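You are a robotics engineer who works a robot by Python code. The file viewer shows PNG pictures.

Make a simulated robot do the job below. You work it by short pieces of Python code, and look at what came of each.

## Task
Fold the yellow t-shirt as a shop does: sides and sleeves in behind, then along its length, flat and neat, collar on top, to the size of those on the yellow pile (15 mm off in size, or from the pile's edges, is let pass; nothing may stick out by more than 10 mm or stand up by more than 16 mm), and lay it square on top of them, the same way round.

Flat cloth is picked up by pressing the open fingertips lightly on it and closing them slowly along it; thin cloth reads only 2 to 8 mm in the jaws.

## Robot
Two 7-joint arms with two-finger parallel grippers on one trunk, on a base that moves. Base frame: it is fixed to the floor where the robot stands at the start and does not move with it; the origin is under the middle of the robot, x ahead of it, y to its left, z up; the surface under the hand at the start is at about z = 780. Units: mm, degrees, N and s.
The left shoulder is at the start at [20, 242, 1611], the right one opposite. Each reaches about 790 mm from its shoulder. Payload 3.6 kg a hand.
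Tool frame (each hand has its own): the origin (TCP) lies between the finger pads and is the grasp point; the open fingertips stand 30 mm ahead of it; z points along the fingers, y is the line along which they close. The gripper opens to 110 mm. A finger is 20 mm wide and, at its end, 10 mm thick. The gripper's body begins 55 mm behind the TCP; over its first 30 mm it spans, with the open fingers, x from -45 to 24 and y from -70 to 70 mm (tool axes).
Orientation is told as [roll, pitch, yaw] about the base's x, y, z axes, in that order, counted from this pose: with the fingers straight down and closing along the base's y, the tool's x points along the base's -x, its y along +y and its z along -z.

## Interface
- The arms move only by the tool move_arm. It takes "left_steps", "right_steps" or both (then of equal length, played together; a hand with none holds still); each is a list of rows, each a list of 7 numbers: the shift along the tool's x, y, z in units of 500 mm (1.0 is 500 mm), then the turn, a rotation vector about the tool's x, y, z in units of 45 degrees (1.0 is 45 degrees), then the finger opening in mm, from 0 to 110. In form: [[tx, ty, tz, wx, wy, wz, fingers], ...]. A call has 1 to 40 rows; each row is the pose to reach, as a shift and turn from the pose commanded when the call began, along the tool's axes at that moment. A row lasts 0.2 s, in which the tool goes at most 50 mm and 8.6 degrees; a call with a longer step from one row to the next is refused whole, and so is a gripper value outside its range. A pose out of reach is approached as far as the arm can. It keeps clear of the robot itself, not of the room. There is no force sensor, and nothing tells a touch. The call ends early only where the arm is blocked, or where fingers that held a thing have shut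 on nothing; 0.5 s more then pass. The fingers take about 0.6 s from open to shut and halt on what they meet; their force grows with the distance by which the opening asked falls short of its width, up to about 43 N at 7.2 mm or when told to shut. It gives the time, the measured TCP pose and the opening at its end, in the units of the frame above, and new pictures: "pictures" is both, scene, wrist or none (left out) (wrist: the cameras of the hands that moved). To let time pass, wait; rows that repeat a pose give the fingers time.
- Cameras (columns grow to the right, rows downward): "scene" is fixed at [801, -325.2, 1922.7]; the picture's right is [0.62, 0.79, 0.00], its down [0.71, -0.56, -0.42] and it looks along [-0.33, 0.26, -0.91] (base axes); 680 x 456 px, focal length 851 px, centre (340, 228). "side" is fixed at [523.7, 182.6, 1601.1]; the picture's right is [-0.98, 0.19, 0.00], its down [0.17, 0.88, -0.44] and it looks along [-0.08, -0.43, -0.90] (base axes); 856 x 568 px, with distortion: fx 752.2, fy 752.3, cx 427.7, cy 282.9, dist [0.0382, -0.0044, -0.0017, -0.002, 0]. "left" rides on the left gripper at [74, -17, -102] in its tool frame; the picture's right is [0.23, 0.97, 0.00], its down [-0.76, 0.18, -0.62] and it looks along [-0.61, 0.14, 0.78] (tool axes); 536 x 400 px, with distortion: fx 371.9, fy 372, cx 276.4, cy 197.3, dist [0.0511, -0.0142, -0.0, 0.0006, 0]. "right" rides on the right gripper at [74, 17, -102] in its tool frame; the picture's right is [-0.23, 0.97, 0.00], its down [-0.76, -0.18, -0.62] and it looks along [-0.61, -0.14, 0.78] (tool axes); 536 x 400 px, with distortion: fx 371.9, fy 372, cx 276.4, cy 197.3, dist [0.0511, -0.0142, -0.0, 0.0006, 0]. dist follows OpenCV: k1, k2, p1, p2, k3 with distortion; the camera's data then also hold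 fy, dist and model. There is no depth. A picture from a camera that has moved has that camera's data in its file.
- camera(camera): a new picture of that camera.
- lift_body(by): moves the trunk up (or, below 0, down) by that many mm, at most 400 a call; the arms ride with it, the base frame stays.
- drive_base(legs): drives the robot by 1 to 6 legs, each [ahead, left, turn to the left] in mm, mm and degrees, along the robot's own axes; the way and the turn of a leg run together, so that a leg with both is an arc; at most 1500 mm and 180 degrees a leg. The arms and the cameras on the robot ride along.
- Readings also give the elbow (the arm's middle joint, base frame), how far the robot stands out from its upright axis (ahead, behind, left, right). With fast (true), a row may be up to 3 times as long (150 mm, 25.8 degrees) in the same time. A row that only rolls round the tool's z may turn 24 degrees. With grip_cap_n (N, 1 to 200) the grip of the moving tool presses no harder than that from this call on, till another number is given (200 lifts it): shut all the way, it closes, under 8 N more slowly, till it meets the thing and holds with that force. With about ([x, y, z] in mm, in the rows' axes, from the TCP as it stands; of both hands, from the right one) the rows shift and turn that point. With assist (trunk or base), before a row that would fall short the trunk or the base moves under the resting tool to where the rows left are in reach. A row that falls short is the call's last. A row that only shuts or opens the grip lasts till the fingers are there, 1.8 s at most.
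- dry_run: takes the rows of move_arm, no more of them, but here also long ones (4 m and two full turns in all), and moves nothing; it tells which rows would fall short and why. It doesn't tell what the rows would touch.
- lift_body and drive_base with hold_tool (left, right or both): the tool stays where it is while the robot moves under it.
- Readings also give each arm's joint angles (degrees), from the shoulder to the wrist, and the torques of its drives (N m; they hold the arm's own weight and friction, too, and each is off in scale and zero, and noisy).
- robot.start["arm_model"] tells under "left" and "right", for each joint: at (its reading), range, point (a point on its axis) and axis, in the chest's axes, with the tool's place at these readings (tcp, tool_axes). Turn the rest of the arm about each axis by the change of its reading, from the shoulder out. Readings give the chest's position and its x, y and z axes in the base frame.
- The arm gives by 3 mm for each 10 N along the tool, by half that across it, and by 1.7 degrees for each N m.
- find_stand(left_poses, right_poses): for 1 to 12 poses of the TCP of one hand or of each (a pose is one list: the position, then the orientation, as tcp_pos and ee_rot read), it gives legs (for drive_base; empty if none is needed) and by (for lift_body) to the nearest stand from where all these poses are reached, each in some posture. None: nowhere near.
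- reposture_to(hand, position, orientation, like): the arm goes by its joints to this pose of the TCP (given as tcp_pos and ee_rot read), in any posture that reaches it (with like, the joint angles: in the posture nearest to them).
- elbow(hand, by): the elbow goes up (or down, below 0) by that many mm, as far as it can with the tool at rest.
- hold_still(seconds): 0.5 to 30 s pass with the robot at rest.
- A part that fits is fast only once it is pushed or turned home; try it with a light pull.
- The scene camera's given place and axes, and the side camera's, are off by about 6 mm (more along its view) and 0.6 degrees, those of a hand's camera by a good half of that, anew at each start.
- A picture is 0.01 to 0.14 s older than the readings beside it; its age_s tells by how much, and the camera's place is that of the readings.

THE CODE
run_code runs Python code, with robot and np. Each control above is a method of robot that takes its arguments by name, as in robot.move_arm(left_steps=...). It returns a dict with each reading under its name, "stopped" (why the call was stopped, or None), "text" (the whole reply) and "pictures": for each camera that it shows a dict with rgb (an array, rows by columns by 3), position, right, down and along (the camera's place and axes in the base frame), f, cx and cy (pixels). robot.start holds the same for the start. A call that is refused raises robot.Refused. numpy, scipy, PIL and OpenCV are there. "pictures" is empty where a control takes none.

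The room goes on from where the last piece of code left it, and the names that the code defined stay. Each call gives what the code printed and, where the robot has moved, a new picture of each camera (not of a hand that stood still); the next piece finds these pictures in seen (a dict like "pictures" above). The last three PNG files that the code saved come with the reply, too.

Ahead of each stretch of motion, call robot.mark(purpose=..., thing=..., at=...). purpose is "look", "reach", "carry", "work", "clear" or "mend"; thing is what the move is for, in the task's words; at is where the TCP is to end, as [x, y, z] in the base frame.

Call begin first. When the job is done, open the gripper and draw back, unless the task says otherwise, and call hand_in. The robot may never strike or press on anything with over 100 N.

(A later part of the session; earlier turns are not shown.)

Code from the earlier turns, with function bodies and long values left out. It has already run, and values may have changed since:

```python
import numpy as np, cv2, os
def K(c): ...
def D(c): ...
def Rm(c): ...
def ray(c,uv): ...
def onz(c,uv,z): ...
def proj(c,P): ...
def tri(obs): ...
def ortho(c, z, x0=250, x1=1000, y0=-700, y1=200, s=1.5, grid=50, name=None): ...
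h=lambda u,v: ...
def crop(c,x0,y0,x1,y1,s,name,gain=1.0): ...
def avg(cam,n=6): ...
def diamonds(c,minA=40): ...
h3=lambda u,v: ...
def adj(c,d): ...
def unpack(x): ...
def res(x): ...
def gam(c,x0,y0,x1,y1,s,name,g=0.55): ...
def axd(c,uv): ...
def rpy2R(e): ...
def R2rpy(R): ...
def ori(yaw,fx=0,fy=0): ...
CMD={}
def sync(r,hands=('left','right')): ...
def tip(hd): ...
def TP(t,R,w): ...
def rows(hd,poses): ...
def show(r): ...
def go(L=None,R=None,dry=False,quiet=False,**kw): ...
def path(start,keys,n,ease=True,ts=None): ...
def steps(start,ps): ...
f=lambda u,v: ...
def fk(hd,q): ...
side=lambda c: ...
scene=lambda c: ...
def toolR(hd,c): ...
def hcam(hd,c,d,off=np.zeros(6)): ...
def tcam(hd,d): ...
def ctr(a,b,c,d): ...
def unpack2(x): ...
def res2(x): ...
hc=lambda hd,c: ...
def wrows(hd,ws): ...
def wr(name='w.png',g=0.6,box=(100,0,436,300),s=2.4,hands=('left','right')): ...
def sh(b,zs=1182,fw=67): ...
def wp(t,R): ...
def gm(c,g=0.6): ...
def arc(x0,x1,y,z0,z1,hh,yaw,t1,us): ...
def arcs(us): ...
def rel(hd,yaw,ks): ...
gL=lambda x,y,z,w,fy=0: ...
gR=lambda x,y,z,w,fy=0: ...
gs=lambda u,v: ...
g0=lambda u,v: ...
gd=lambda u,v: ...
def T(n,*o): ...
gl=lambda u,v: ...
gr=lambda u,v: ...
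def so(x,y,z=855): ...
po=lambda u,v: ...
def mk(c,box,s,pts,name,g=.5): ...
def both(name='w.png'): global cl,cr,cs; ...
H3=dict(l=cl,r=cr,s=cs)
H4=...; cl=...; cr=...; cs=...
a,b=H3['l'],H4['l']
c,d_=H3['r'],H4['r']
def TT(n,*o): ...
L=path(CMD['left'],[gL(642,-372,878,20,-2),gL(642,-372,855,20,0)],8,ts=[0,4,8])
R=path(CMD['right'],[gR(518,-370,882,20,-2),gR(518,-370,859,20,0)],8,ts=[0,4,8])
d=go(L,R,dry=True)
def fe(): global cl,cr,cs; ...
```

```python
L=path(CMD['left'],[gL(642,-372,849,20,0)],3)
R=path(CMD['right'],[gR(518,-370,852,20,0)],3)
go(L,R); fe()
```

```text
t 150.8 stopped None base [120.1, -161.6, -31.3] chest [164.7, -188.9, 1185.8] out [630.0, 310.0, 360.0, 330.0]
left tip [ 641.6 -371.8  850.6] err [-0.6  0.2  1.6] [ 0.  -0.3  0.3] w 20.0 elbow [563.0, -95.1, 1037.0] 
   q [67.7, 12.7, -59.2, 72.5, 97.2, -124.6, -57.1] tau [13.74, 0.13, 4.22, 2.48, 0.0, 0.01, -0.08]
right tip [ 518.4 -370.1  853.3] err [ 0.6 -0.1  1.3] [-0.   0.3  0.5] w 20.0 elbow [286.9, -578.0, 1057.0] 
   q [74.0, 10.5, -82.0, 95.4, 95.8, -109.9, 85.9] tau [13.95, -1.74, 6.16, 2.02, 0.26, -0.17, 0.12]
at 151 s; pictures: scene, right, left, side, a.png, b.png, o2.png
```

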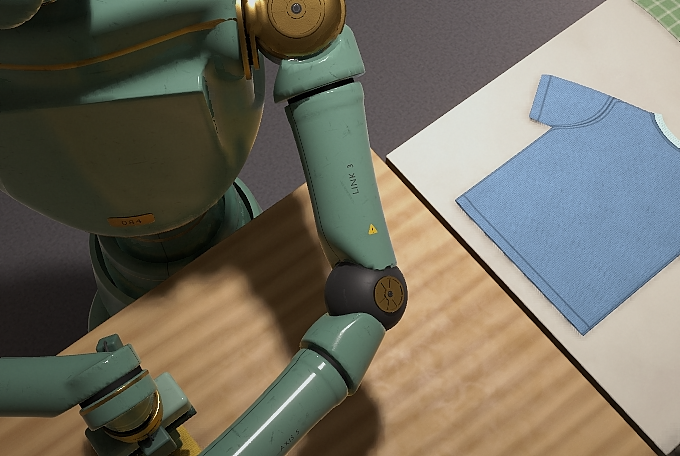

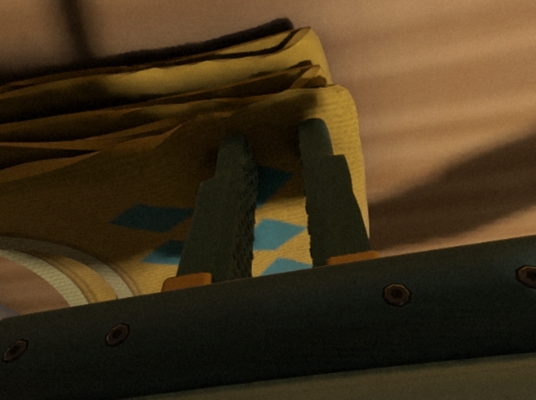

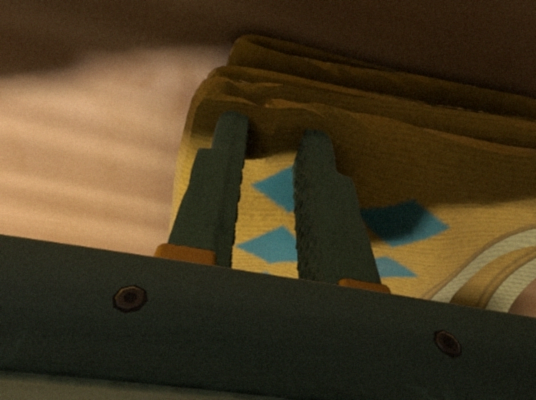

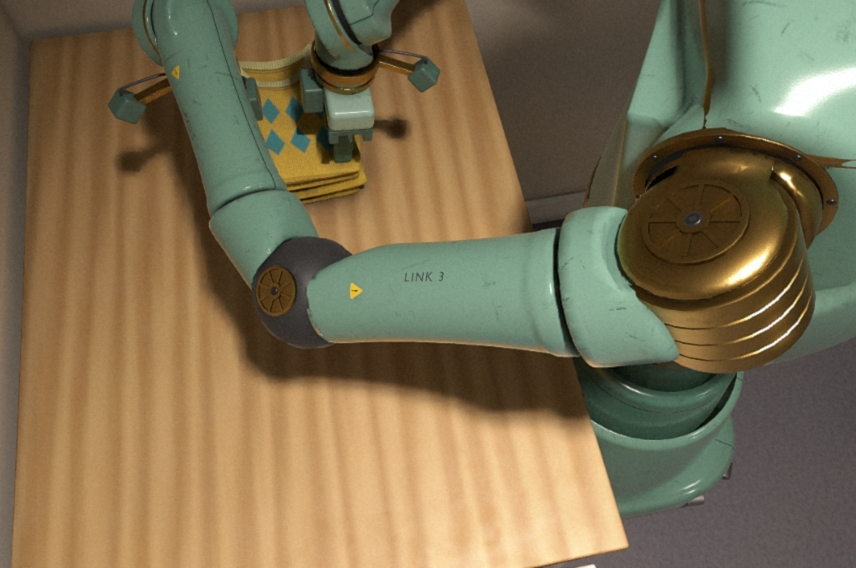

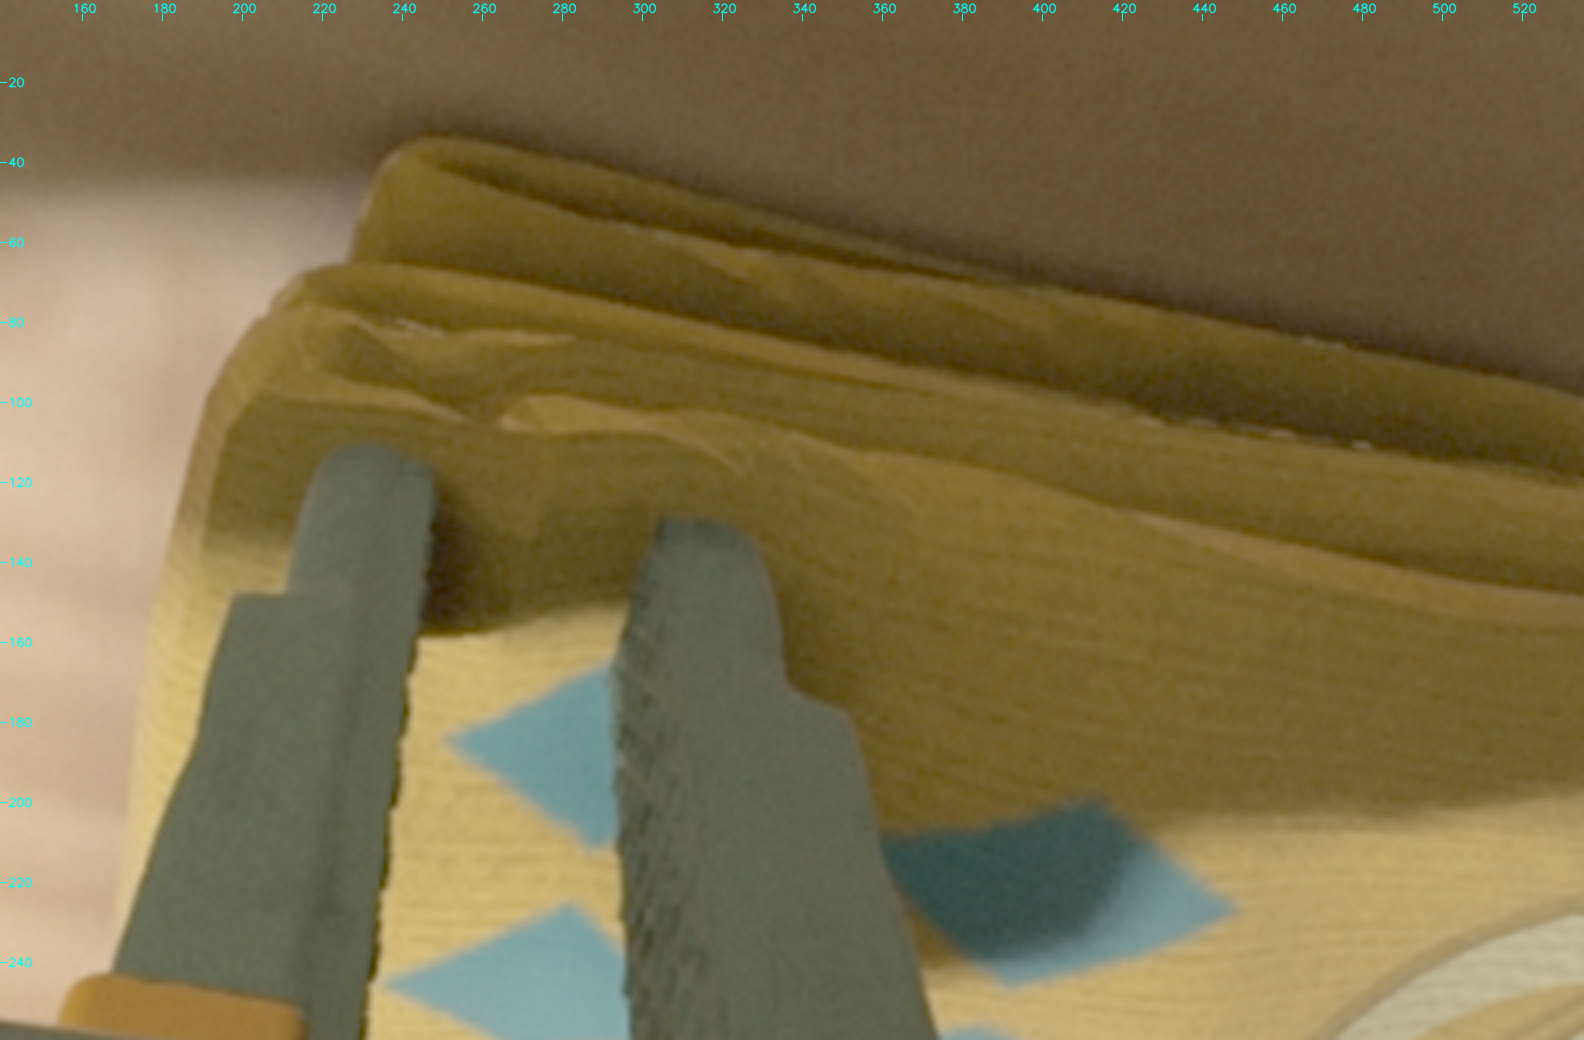

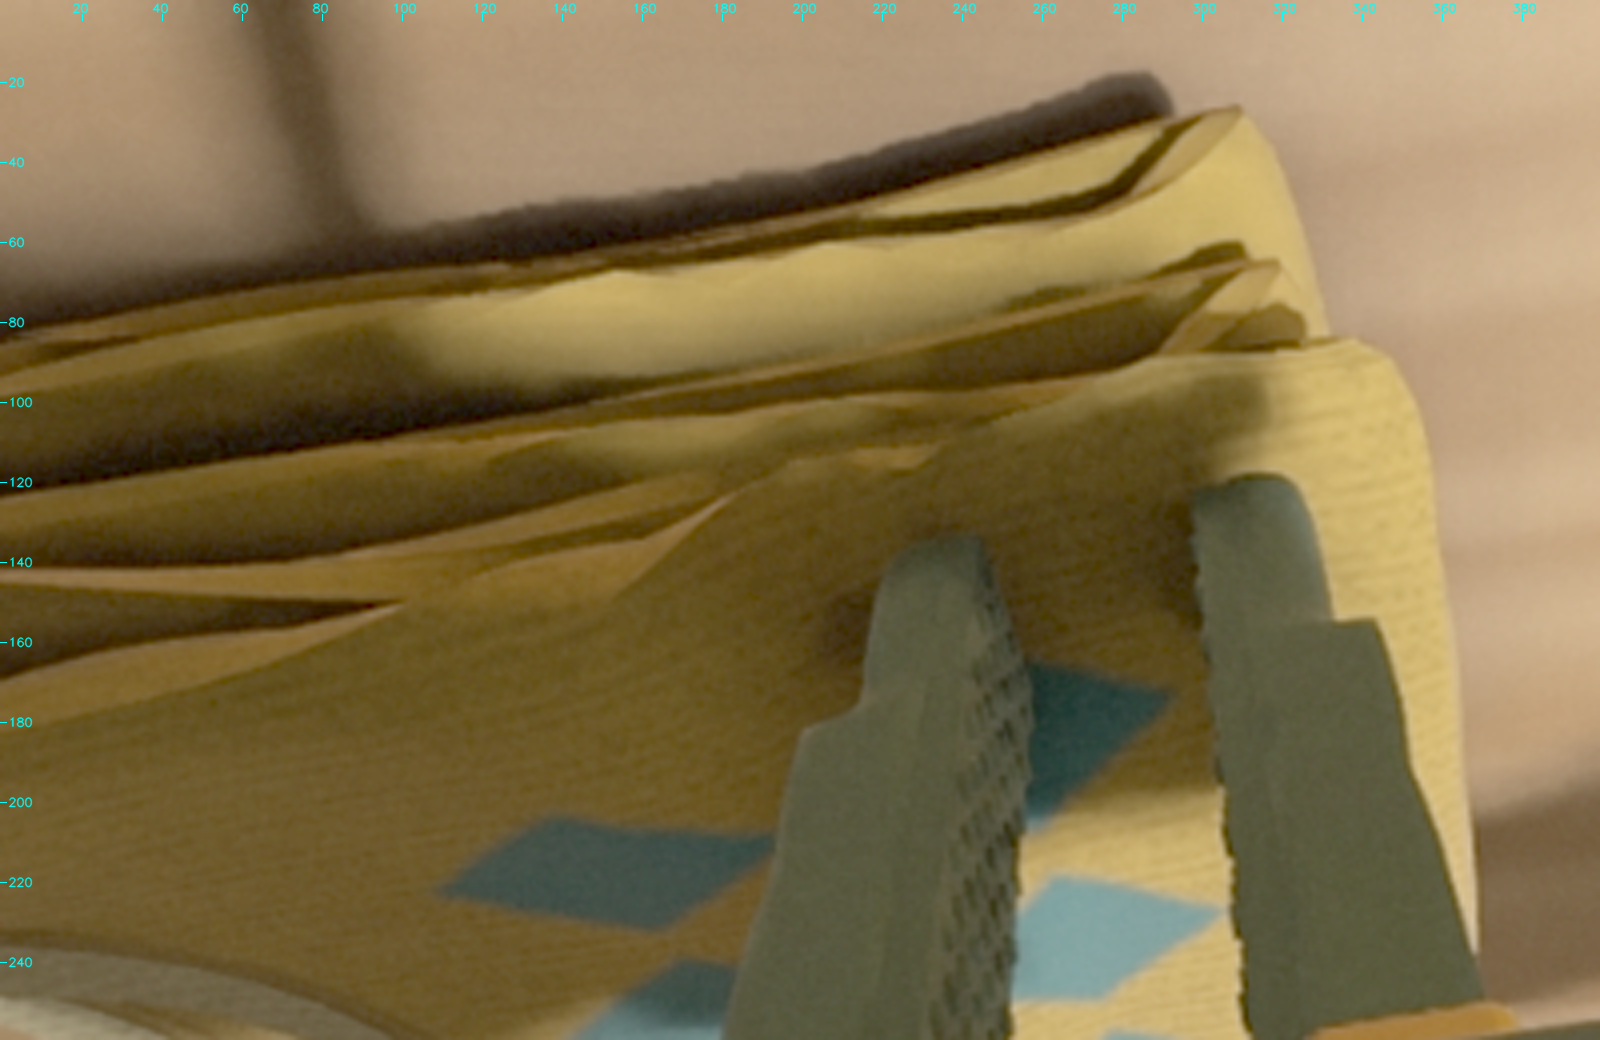

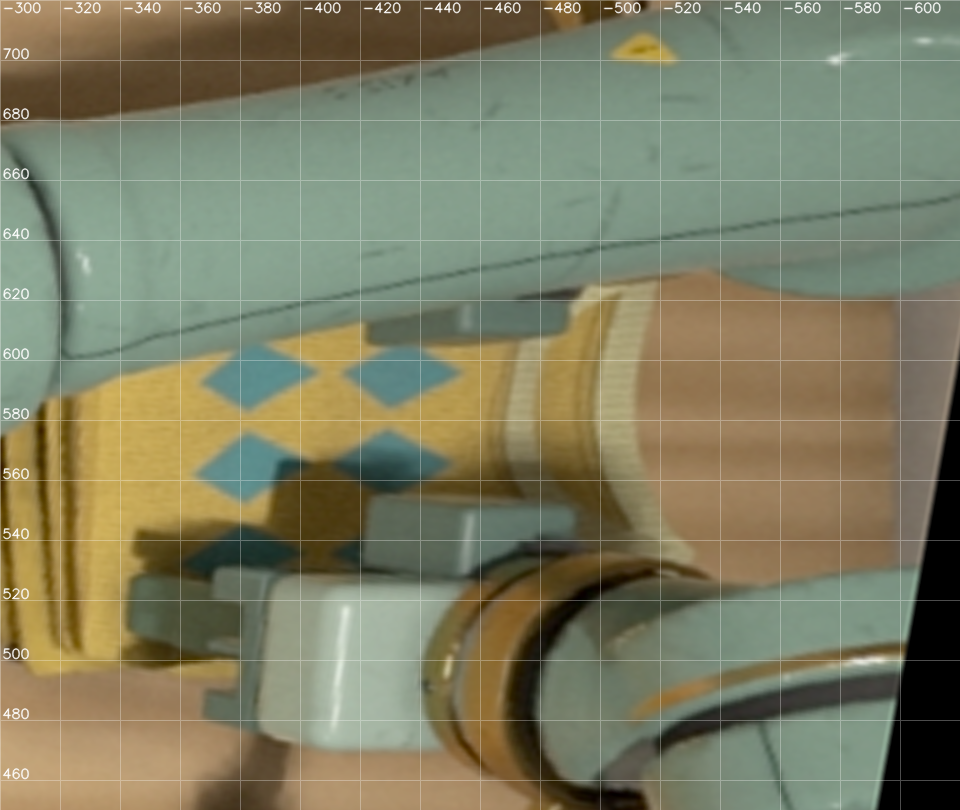

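```python
gL2=lambda x,y,z,w,fx,fy:TP([x,y,z],ori(-180,fx,fy),w)
robot.mark(purpose='work',thing='chest of the yellow t-shirt: press it flat',at=[630,-422,872])
L=path(CMD['left'],[gL2(642,-372,872,20,0,0),gL2(636,-395,886,20,-3,-2),gL2(626,-424,882,20,-6,-4)],9,ts=[0,3,6,9])
R=path(CMD['right'],[gR(518,-370,875,20,0),gR(521,-394,889,20,-2),gR(525,-424,885,20,-4)],9,ts=[0,3,6,9])
d=go(L,R,dry=True)
if 'every row' in d['text']:
    go(L,R)
    cl=hc('left',avg('left',4)); cr=hc('right',avg('right',4)); cs=side(avg('side',4))
    H5=dict(l=cl,r=cr,s=cs)
    mk(cl,(60,0,500,270),3.6,{},'a.png'); mk(cr,(50,0,490,270),3.6,{},'b.png')
    ortho(gm(cs,.7),858,450,720,-620,-300,s=3,grid=20,name='o2.png')
```

```text
DRY every row is in reach
t 153.0 stopped None base [120.1, -161.6, -31.3] chest [165.2, -189.4, 1185.8] out [660.0, 310.0, 320.0, 350.0]
left tip [ 625.5 -424.1  881.5] err [-0.4 -0.2 -0.5] [0.2 0.1 0.3] w 20.0 elbow [555.1, -138.1, 1060.9] 
   q [72.6, 4.9, -56.4, 61.3, 101.5, -123.2, -60.2] tau [16.99, -1.84, 4.9, 3.15, 0.03, 0.21, -0.07]
right tip [ 525.8 -424.9  884.6] err [ 1.1 -0.9 -0.3] [-0.1  0.6  0.8] w 20.0 elbow [280.9, -600.9, 1082.1] 
   q [78.5, 14.7, -80.2, 95.5, 100.9, -115.1, 83.8] tau [15.78, -1.7, 7.53, 2.21, -0.06, -0.14, 0.11]
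at 153 s; pictures: scene, right, left, side, a.png, b.png, o2.png
```

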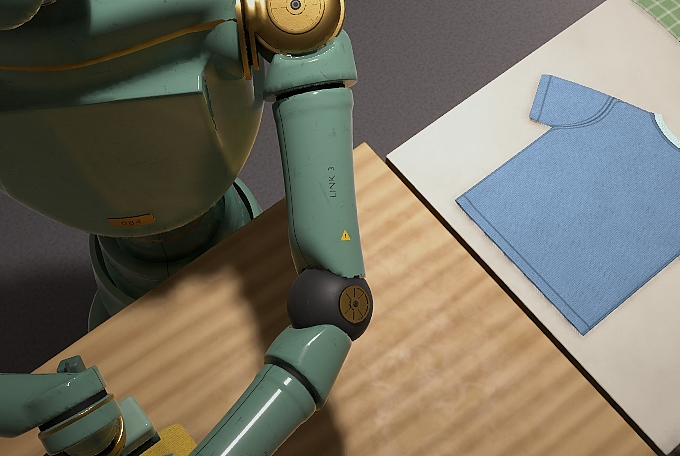

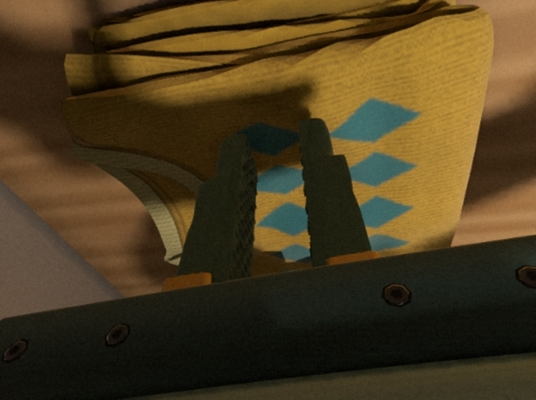

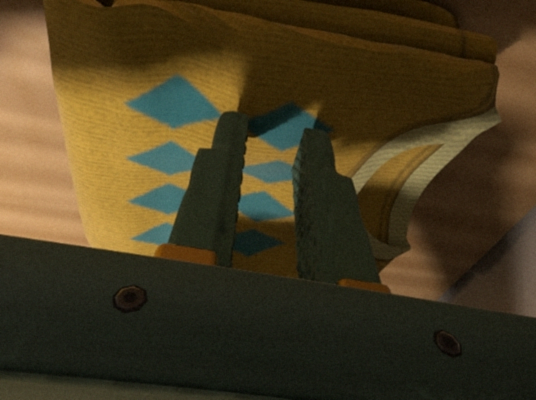

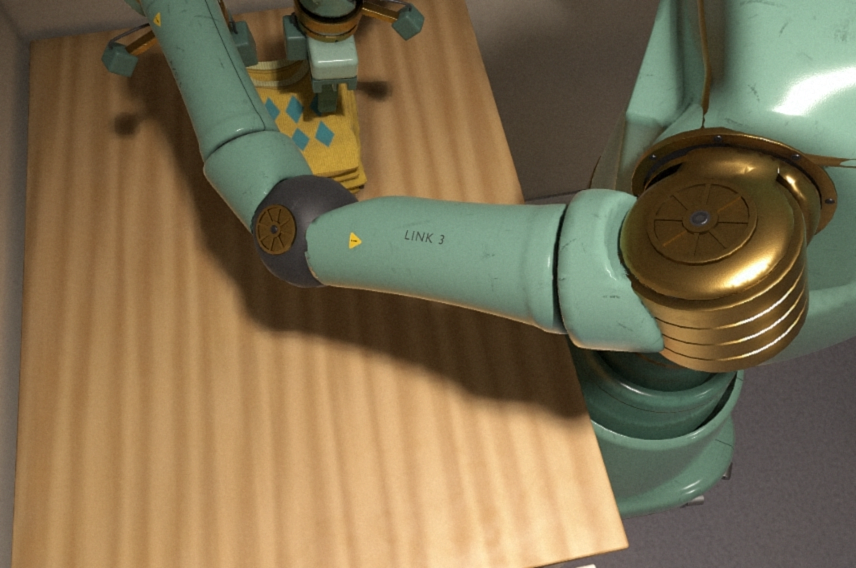

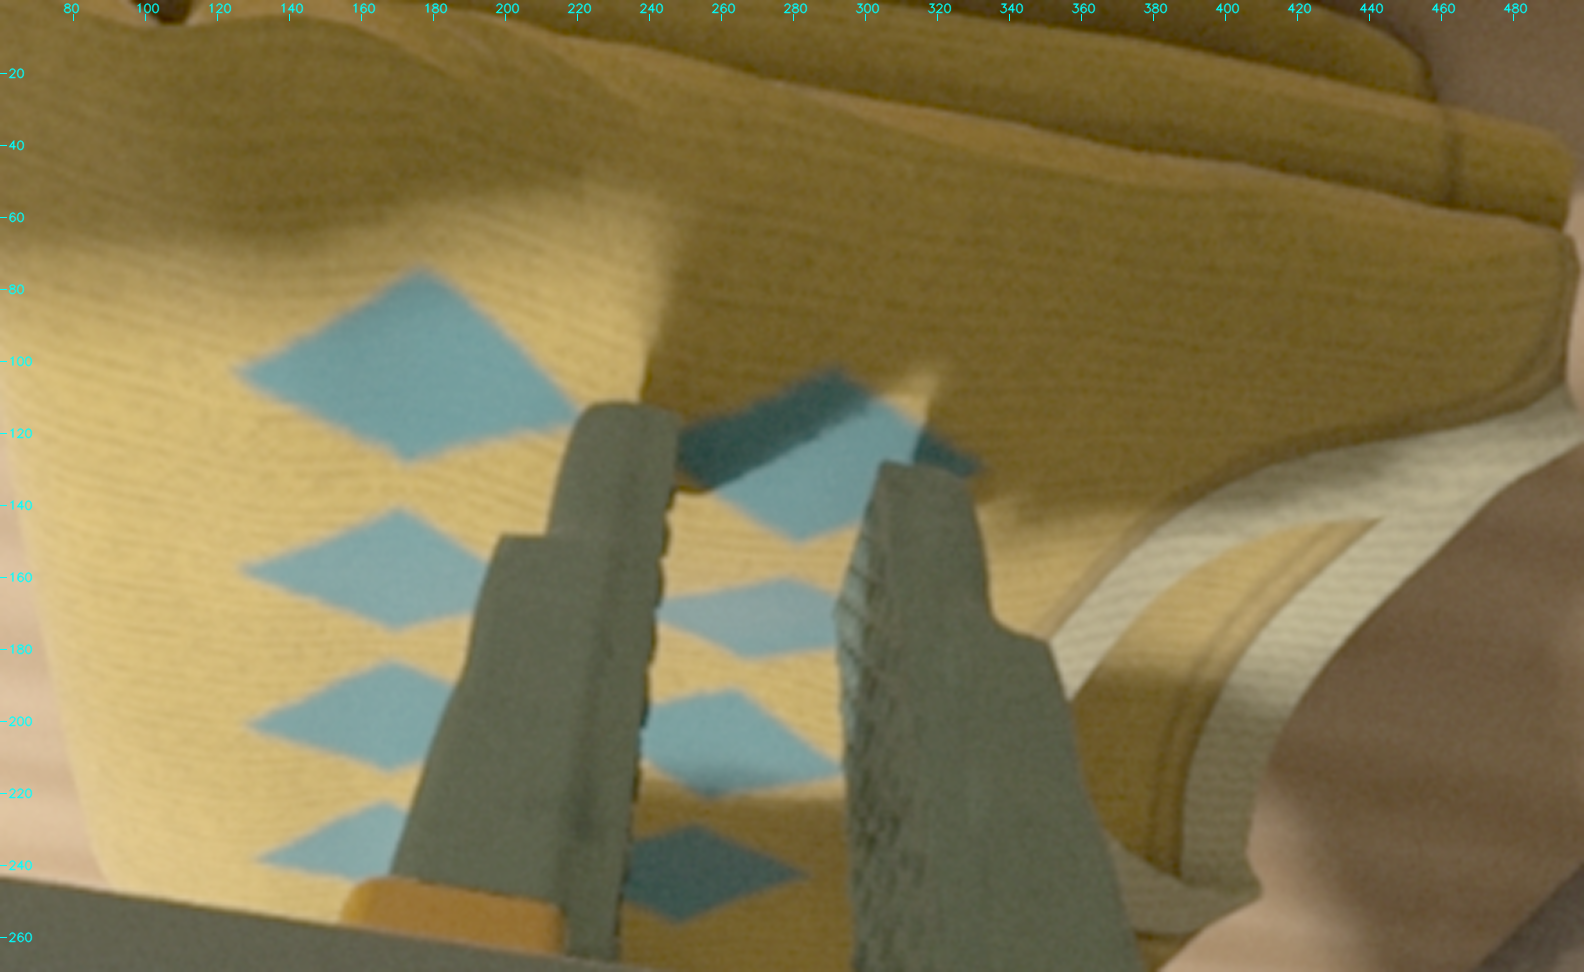

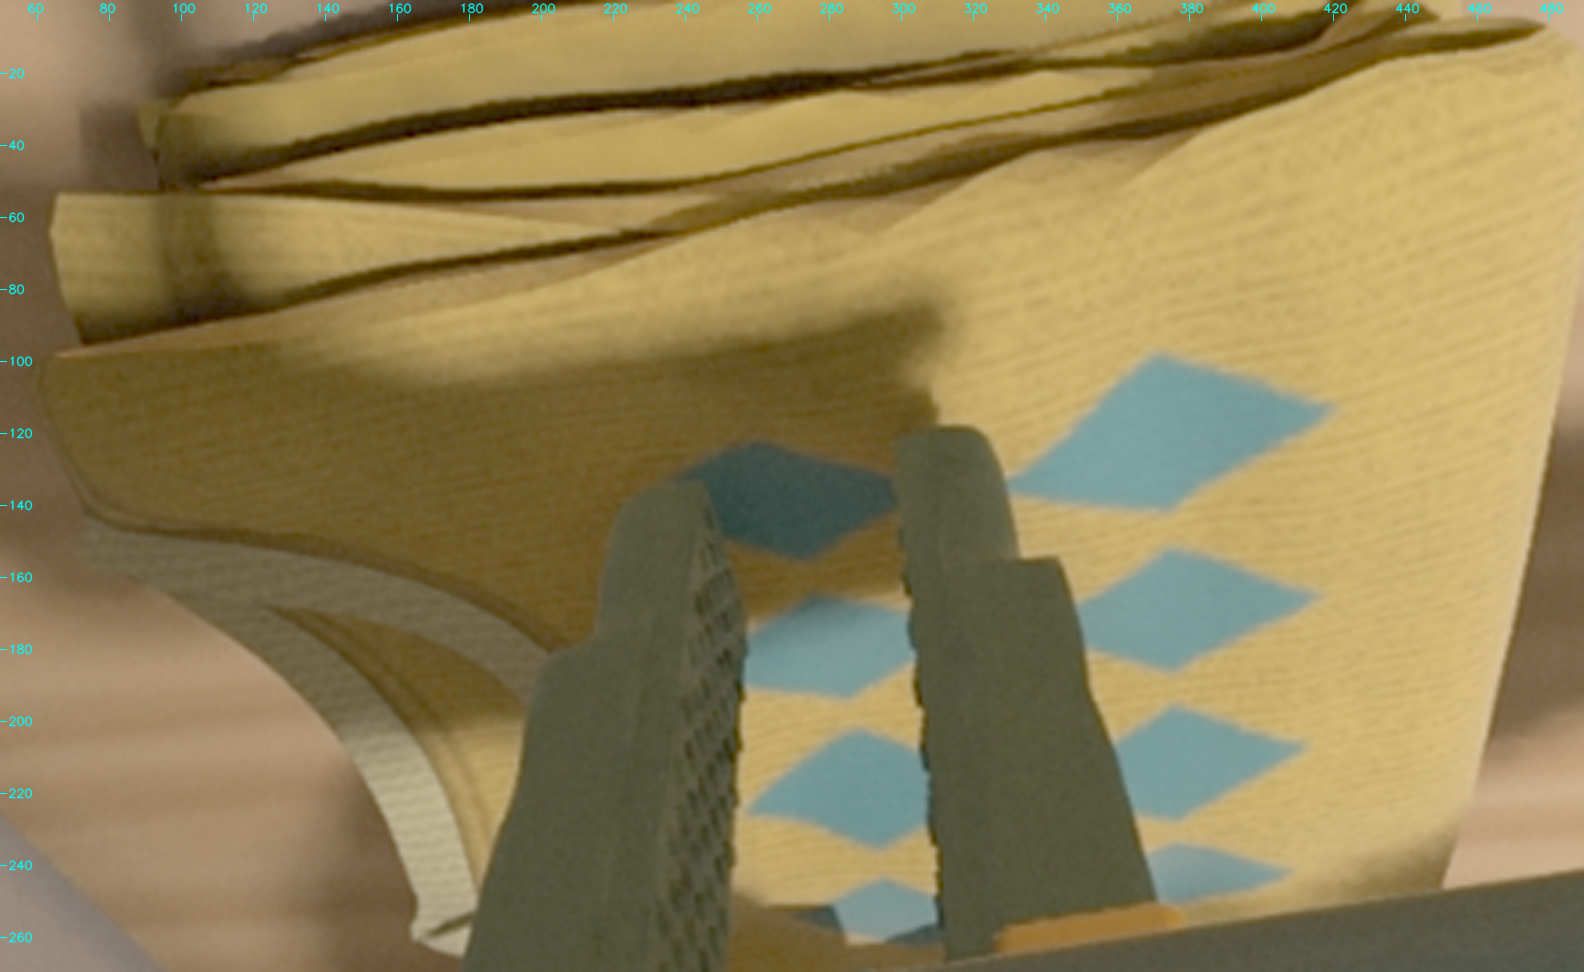

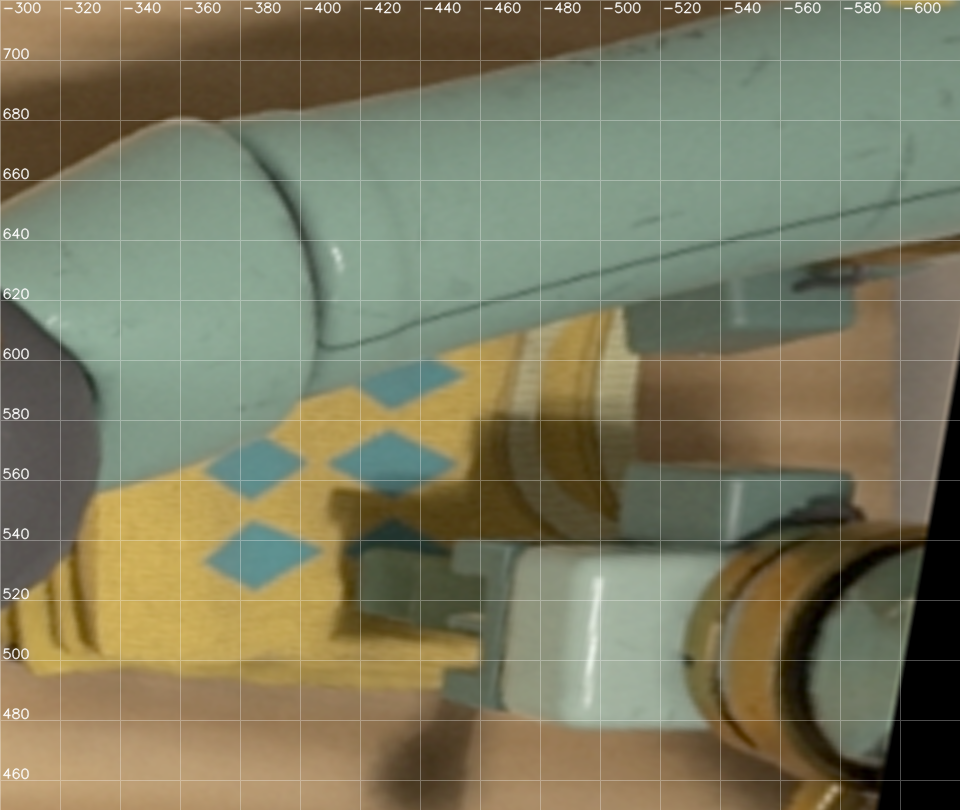

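```python
a,c=H5['l'],H5['r']
TT('d00bot',(a,(130,239)),(c,(421,113)))
TT('d01bot',(a,(127,201)),(c,(417,165)))
TT('d02bot',(a,(125,158)),(c,(413,207)))
TT('d03bot',(a,(124,102.5)),(c,(409,242)))
TT('d00far',(a,(167,222)),(c,(375,142)))
TT('d01near',(a,(168,214)),(c,(375,151.5)))
TT('d01far',(a,(169,183)),(c,(375,186)))
TT('d02near',(a,(169,175)),(c,(376,195)))
TT('d02far',(a,(170.5,140.5)),(c,(376,227.5)))
TT('d03near',(a,(173,128)),(c,(376,233.5)))
TT('d10far',(a,(252,228)),(c,(274,156)))
TT('d10near',(a,(248,256)),(c,(260,122)))
TT('d11near',(a,(257,221.5)),(c,(277,165)))
TT('d11far',(a,(264,191)),(c,(284,193.5)))
TT('d12near',(a,(268,182.5)),(c,(288,202)))
TT('d12far',(a,(278,160)),(c,(293,235.5)))
TT('d13near',(a,(282,150.5)),(c,(295,243.5)))
```

```text
d00bot [ 533.5 -365.2  865.4] [0.7, 0.7]
d01bot [ 563.8 -364.9  864.9] [0.5, 0.5]
d02bot [ 593.  -365.7  866. ] [0.4, 0.4]
d03bot [ 622.6 -367.   867.4] [0.5, 0.5]
d00far [ 548.2 -384.   862.3] [0.8, 0.8]
d01near [ 554.3 -384.1  861.8] [0.8, 0.8]
d01far [ 577.7 -384.3  862.1] [0.4, 0.4]
d02near [ 583.8 -384.2  862.9] [0.5, 0.5]
d02far [ 607.2 -385.   866.4] [0.2, 0.2]
d03near [ 613.5 -385.4  865.9] [0.5, 0.5]
d10far [ 549.5 -431.6  860.3] [0.3, 0.3]
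d10near [ 526.6 -433.1  863.2] [0.1, 0.1]
d11near [ 555.8 -432.4  860.3] [0.6, 0.6]
d11far [ 578.3 -432.5  858.8] [0.3, 0.3]
d12near [ 585.2 -432.3  859.3] [0.5, 0.5]
d12far [ 606.5 -432.7  866.8] [0.1, 0.1]
d13near [ 613.  -432.8  868. ] [0.0, 0.0]
at 153 s; pictures: none, as the robot has not moved
```

```python
L=path(CMD['left'],[gL2(617,-428,872,20,-7,-4),gL2(617,-428,843,20,-7,-4)],7,ts=[0,2,7])
R=path(CMD['right'],[gR(521,-426,875,20,-4),gR(521,-426,847,20,-4)],7,ts=[0,2,7])
d=go(L,R,dry=True)
def mid():
    global cl,cr,cs
    cl=hc('left',avg('left',4)); cr=hc('right',avg('right',4)); cs=side(avg('side',4))
    mk(cl,(60,0,536,270),3.4,{},'a.png'); mk(cr,(20,0,496,270),3.4,{},'b.png')
    ortho(gm(cs,.7),858,450,720,-620,-300,s=3,grid=20,name='o2.png')
if 'every row' in d['text']:
    go(L,R); mid()
```

```text
DRY every row is in reach
t 154.7 stopped None base [120.1, -161.6, -31.3] chest [162.8, -187.9, 1186.4] out [650.0, 310.0, 310.0, 360.0]
left tip [ 616.6 -428.1  850.7] err [-0.6  0.   7.7] [-0.2 -0.2  0.2] w 19.8 elbow [544.0, -141.9, 1046.9] 
   q [69.6, 3.4, -56.5, 58.4, 96.4, -117.9, -64.9] tau [8.72, -0.38, 1.13, 0.02, -0.22, -0.11, -0.03]
right tip [ 521.4 -425.6  852.8] err [0.5 0.3 5.9] [0.  0.2 0.7] w 19.8 elbow [271.9, -597.9, 1060.9] 
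   q [74.3, 15.2, -80.9, 94.5, 94.8, -111.3, 80.7] tau [10.08, -0.15, 3.06, 1.22, 0.57, -0.02, 0.04]
at 155 s; pictures: scene, right, left, side, a.png, b.png, o2.png
```

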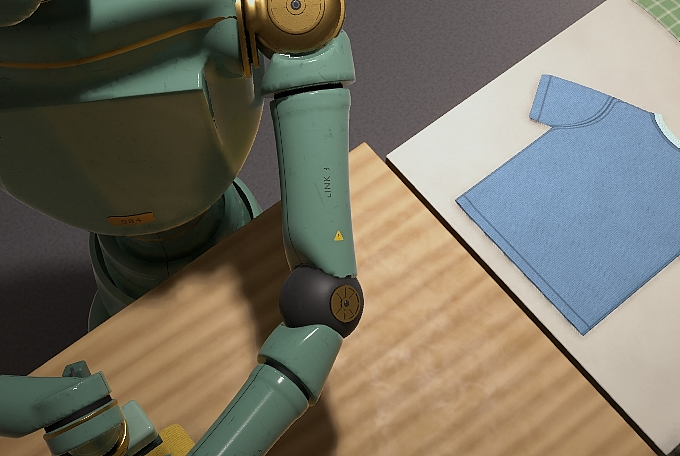

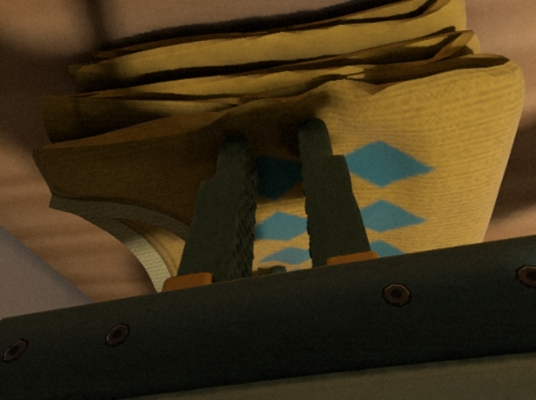

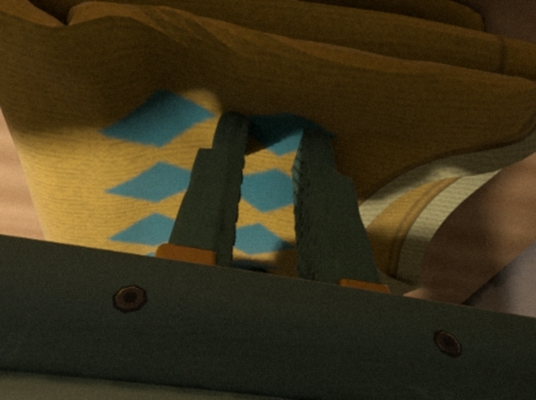

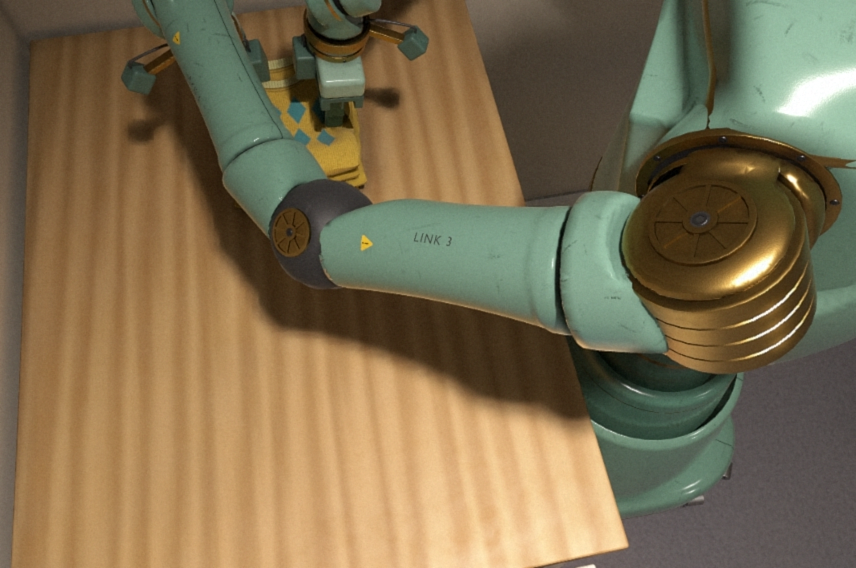

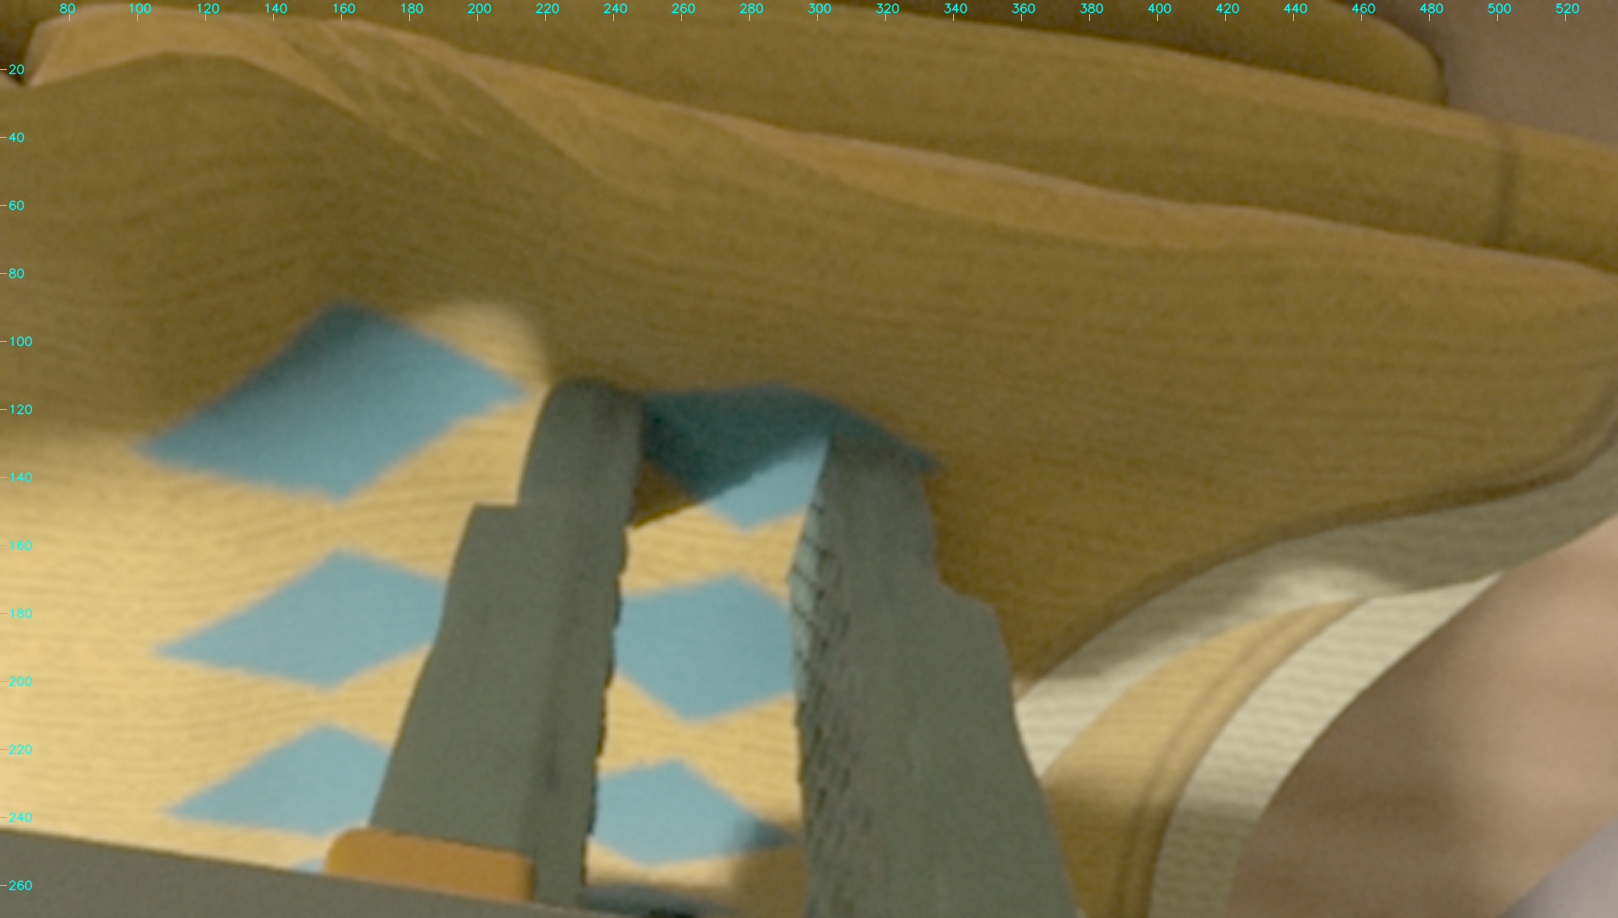

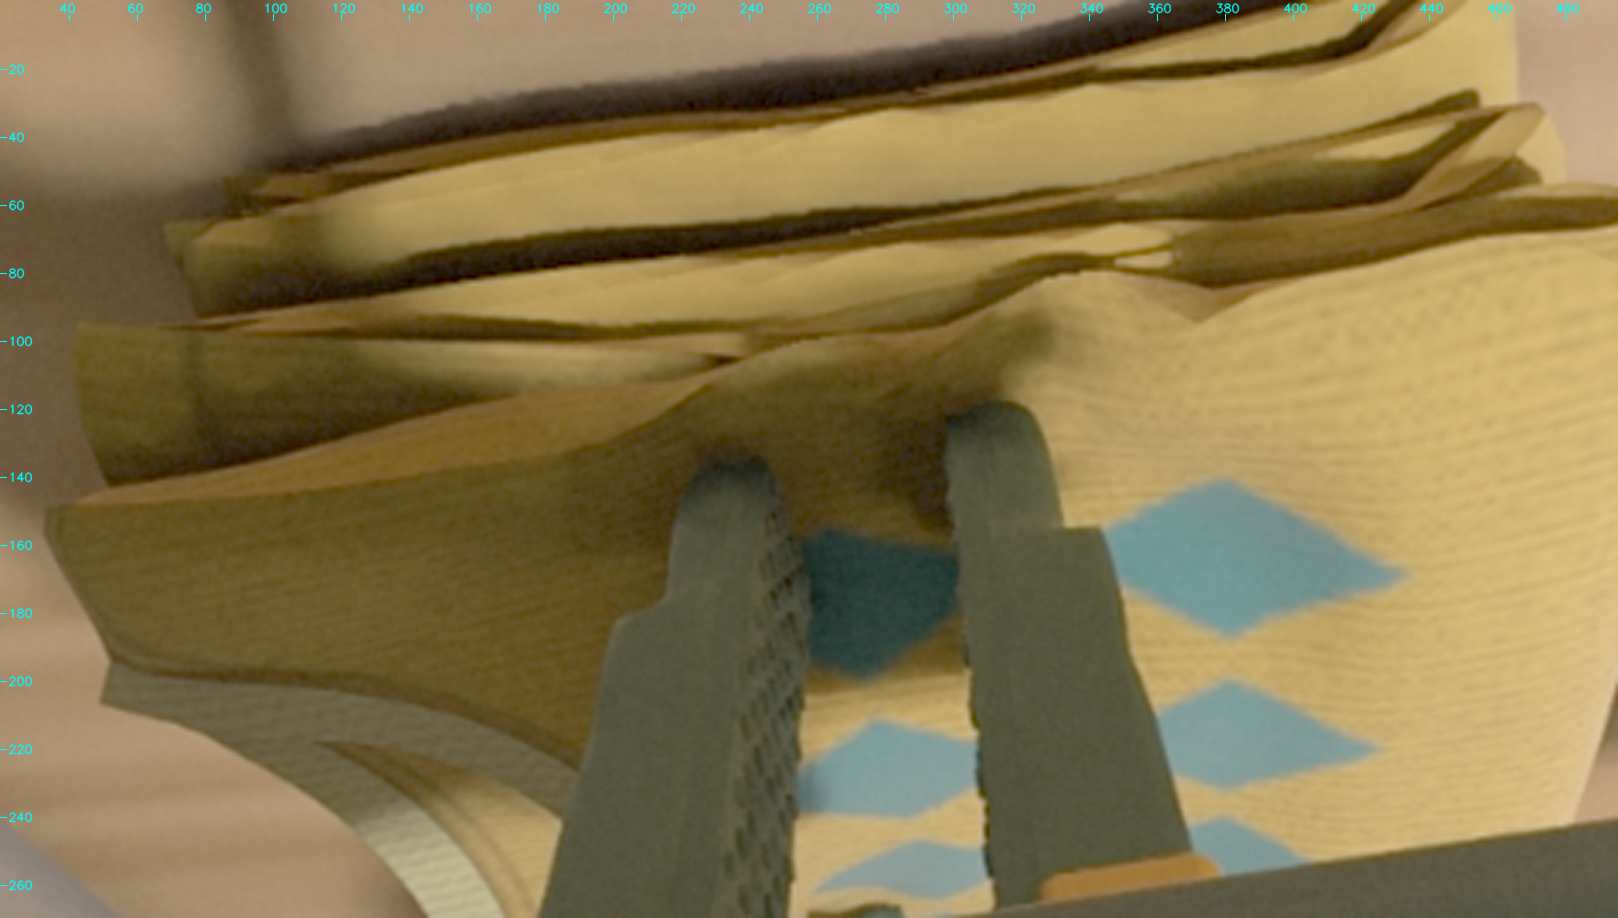

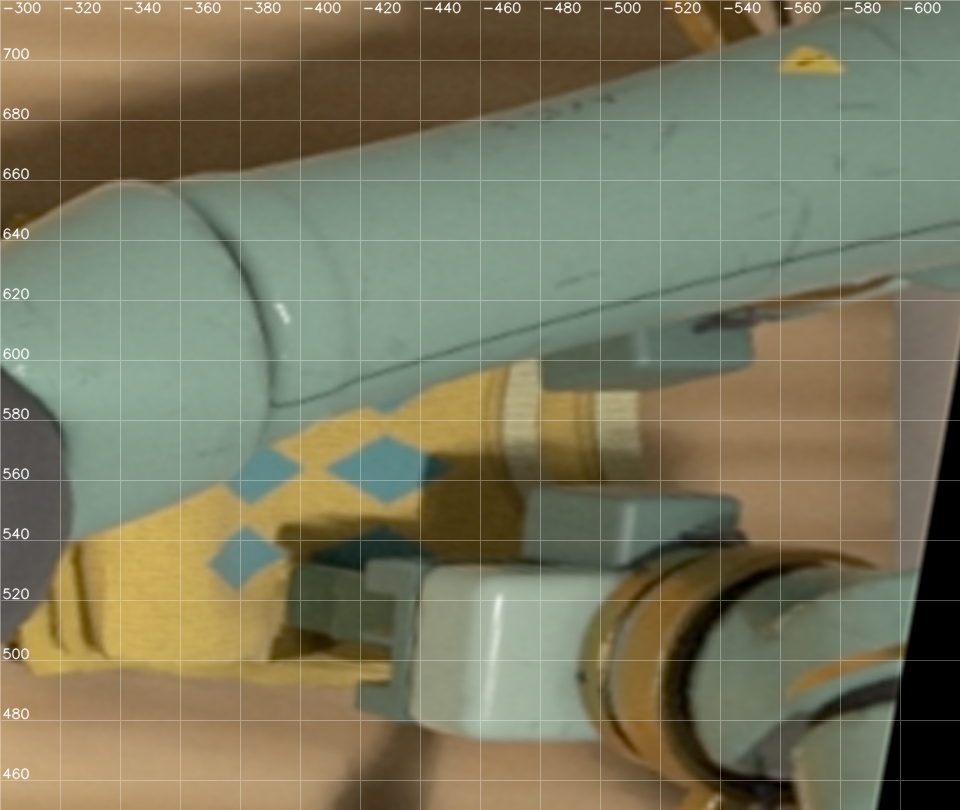

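```python
robot.mark(purpose='mend',thing='near hem corner of the yellow t-shirt: nudge it in under the shoulder',at=[481,-499,875])
L=path(CMD['left'],[gL2(617,-428,872,20,-7,-4),gL2(628,-440,886,20,-4,-8),gL2(652,-462,886,20,0,-14),gL2(656,-466,884,20,0,-14)],14,ts=[0,4,7,11,14])
R=path(CMD['right'],[gR(521,-426,875,20,-4),gR(510,-450,890,12,-11),gR(476,-503,878,0,-24),gR(472,-513,854,0,-28)],14,ts=[0,4,7,11,14])
d=go(L,R,dry=True)
def sh():
    global cl,cr,cs
    cl=hc('left',avg('left',4)); cr=hc('right',avg('right',4)); cs=side(avg('side',4))
    mk(cl,(60,0,460,260),4,{},'a.png'); mk(cr,(130,0,530,260),4,{},'b.png')
    ortho(gm(cs,.7),858,450,720,-620,-300,s=3,grid=20,name='o2.png')
if 'every row' in d['text']:
    go(L,R); sh()
```

```text
DRY every row is in reach
t 158.1 stopped None base [120.1, -161.6, -31.3] chest [164.9, -189.1, 1185.7] out [680.0, 310.0, 310.0, 390.0]
left tip [ 656.1 -466.   883.7] err [ 0.1 -0.1 -0.3] [0.1 0.  0.2] w 20.0 elbow [547.0, -147.8, 1057.0] 
   q [71.6, 2.4, -52.0, 57.6, 85.5, -107.7, -73.0] tau [16.91, -1.29, 4.39, 4.17, 0.05, 0.21, -0.01]
right tip [ 473.3 -513.7  854.7] err [ 1.3 -0.6  0.7] [-0.1  0.3  0.7] w 0.0 elbow [258.0, -627.9, 1089.9] 
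   q [81.1, 21.4, -95.4, 105.7, 93.5, -127.3, 98.7] tau [15.13, -0.92, 7.63, 1.5, -0.26, -0.48, 0.17]
at 158 s; pictures: scene, right, left, side, a.png, b.png, o2.png
```

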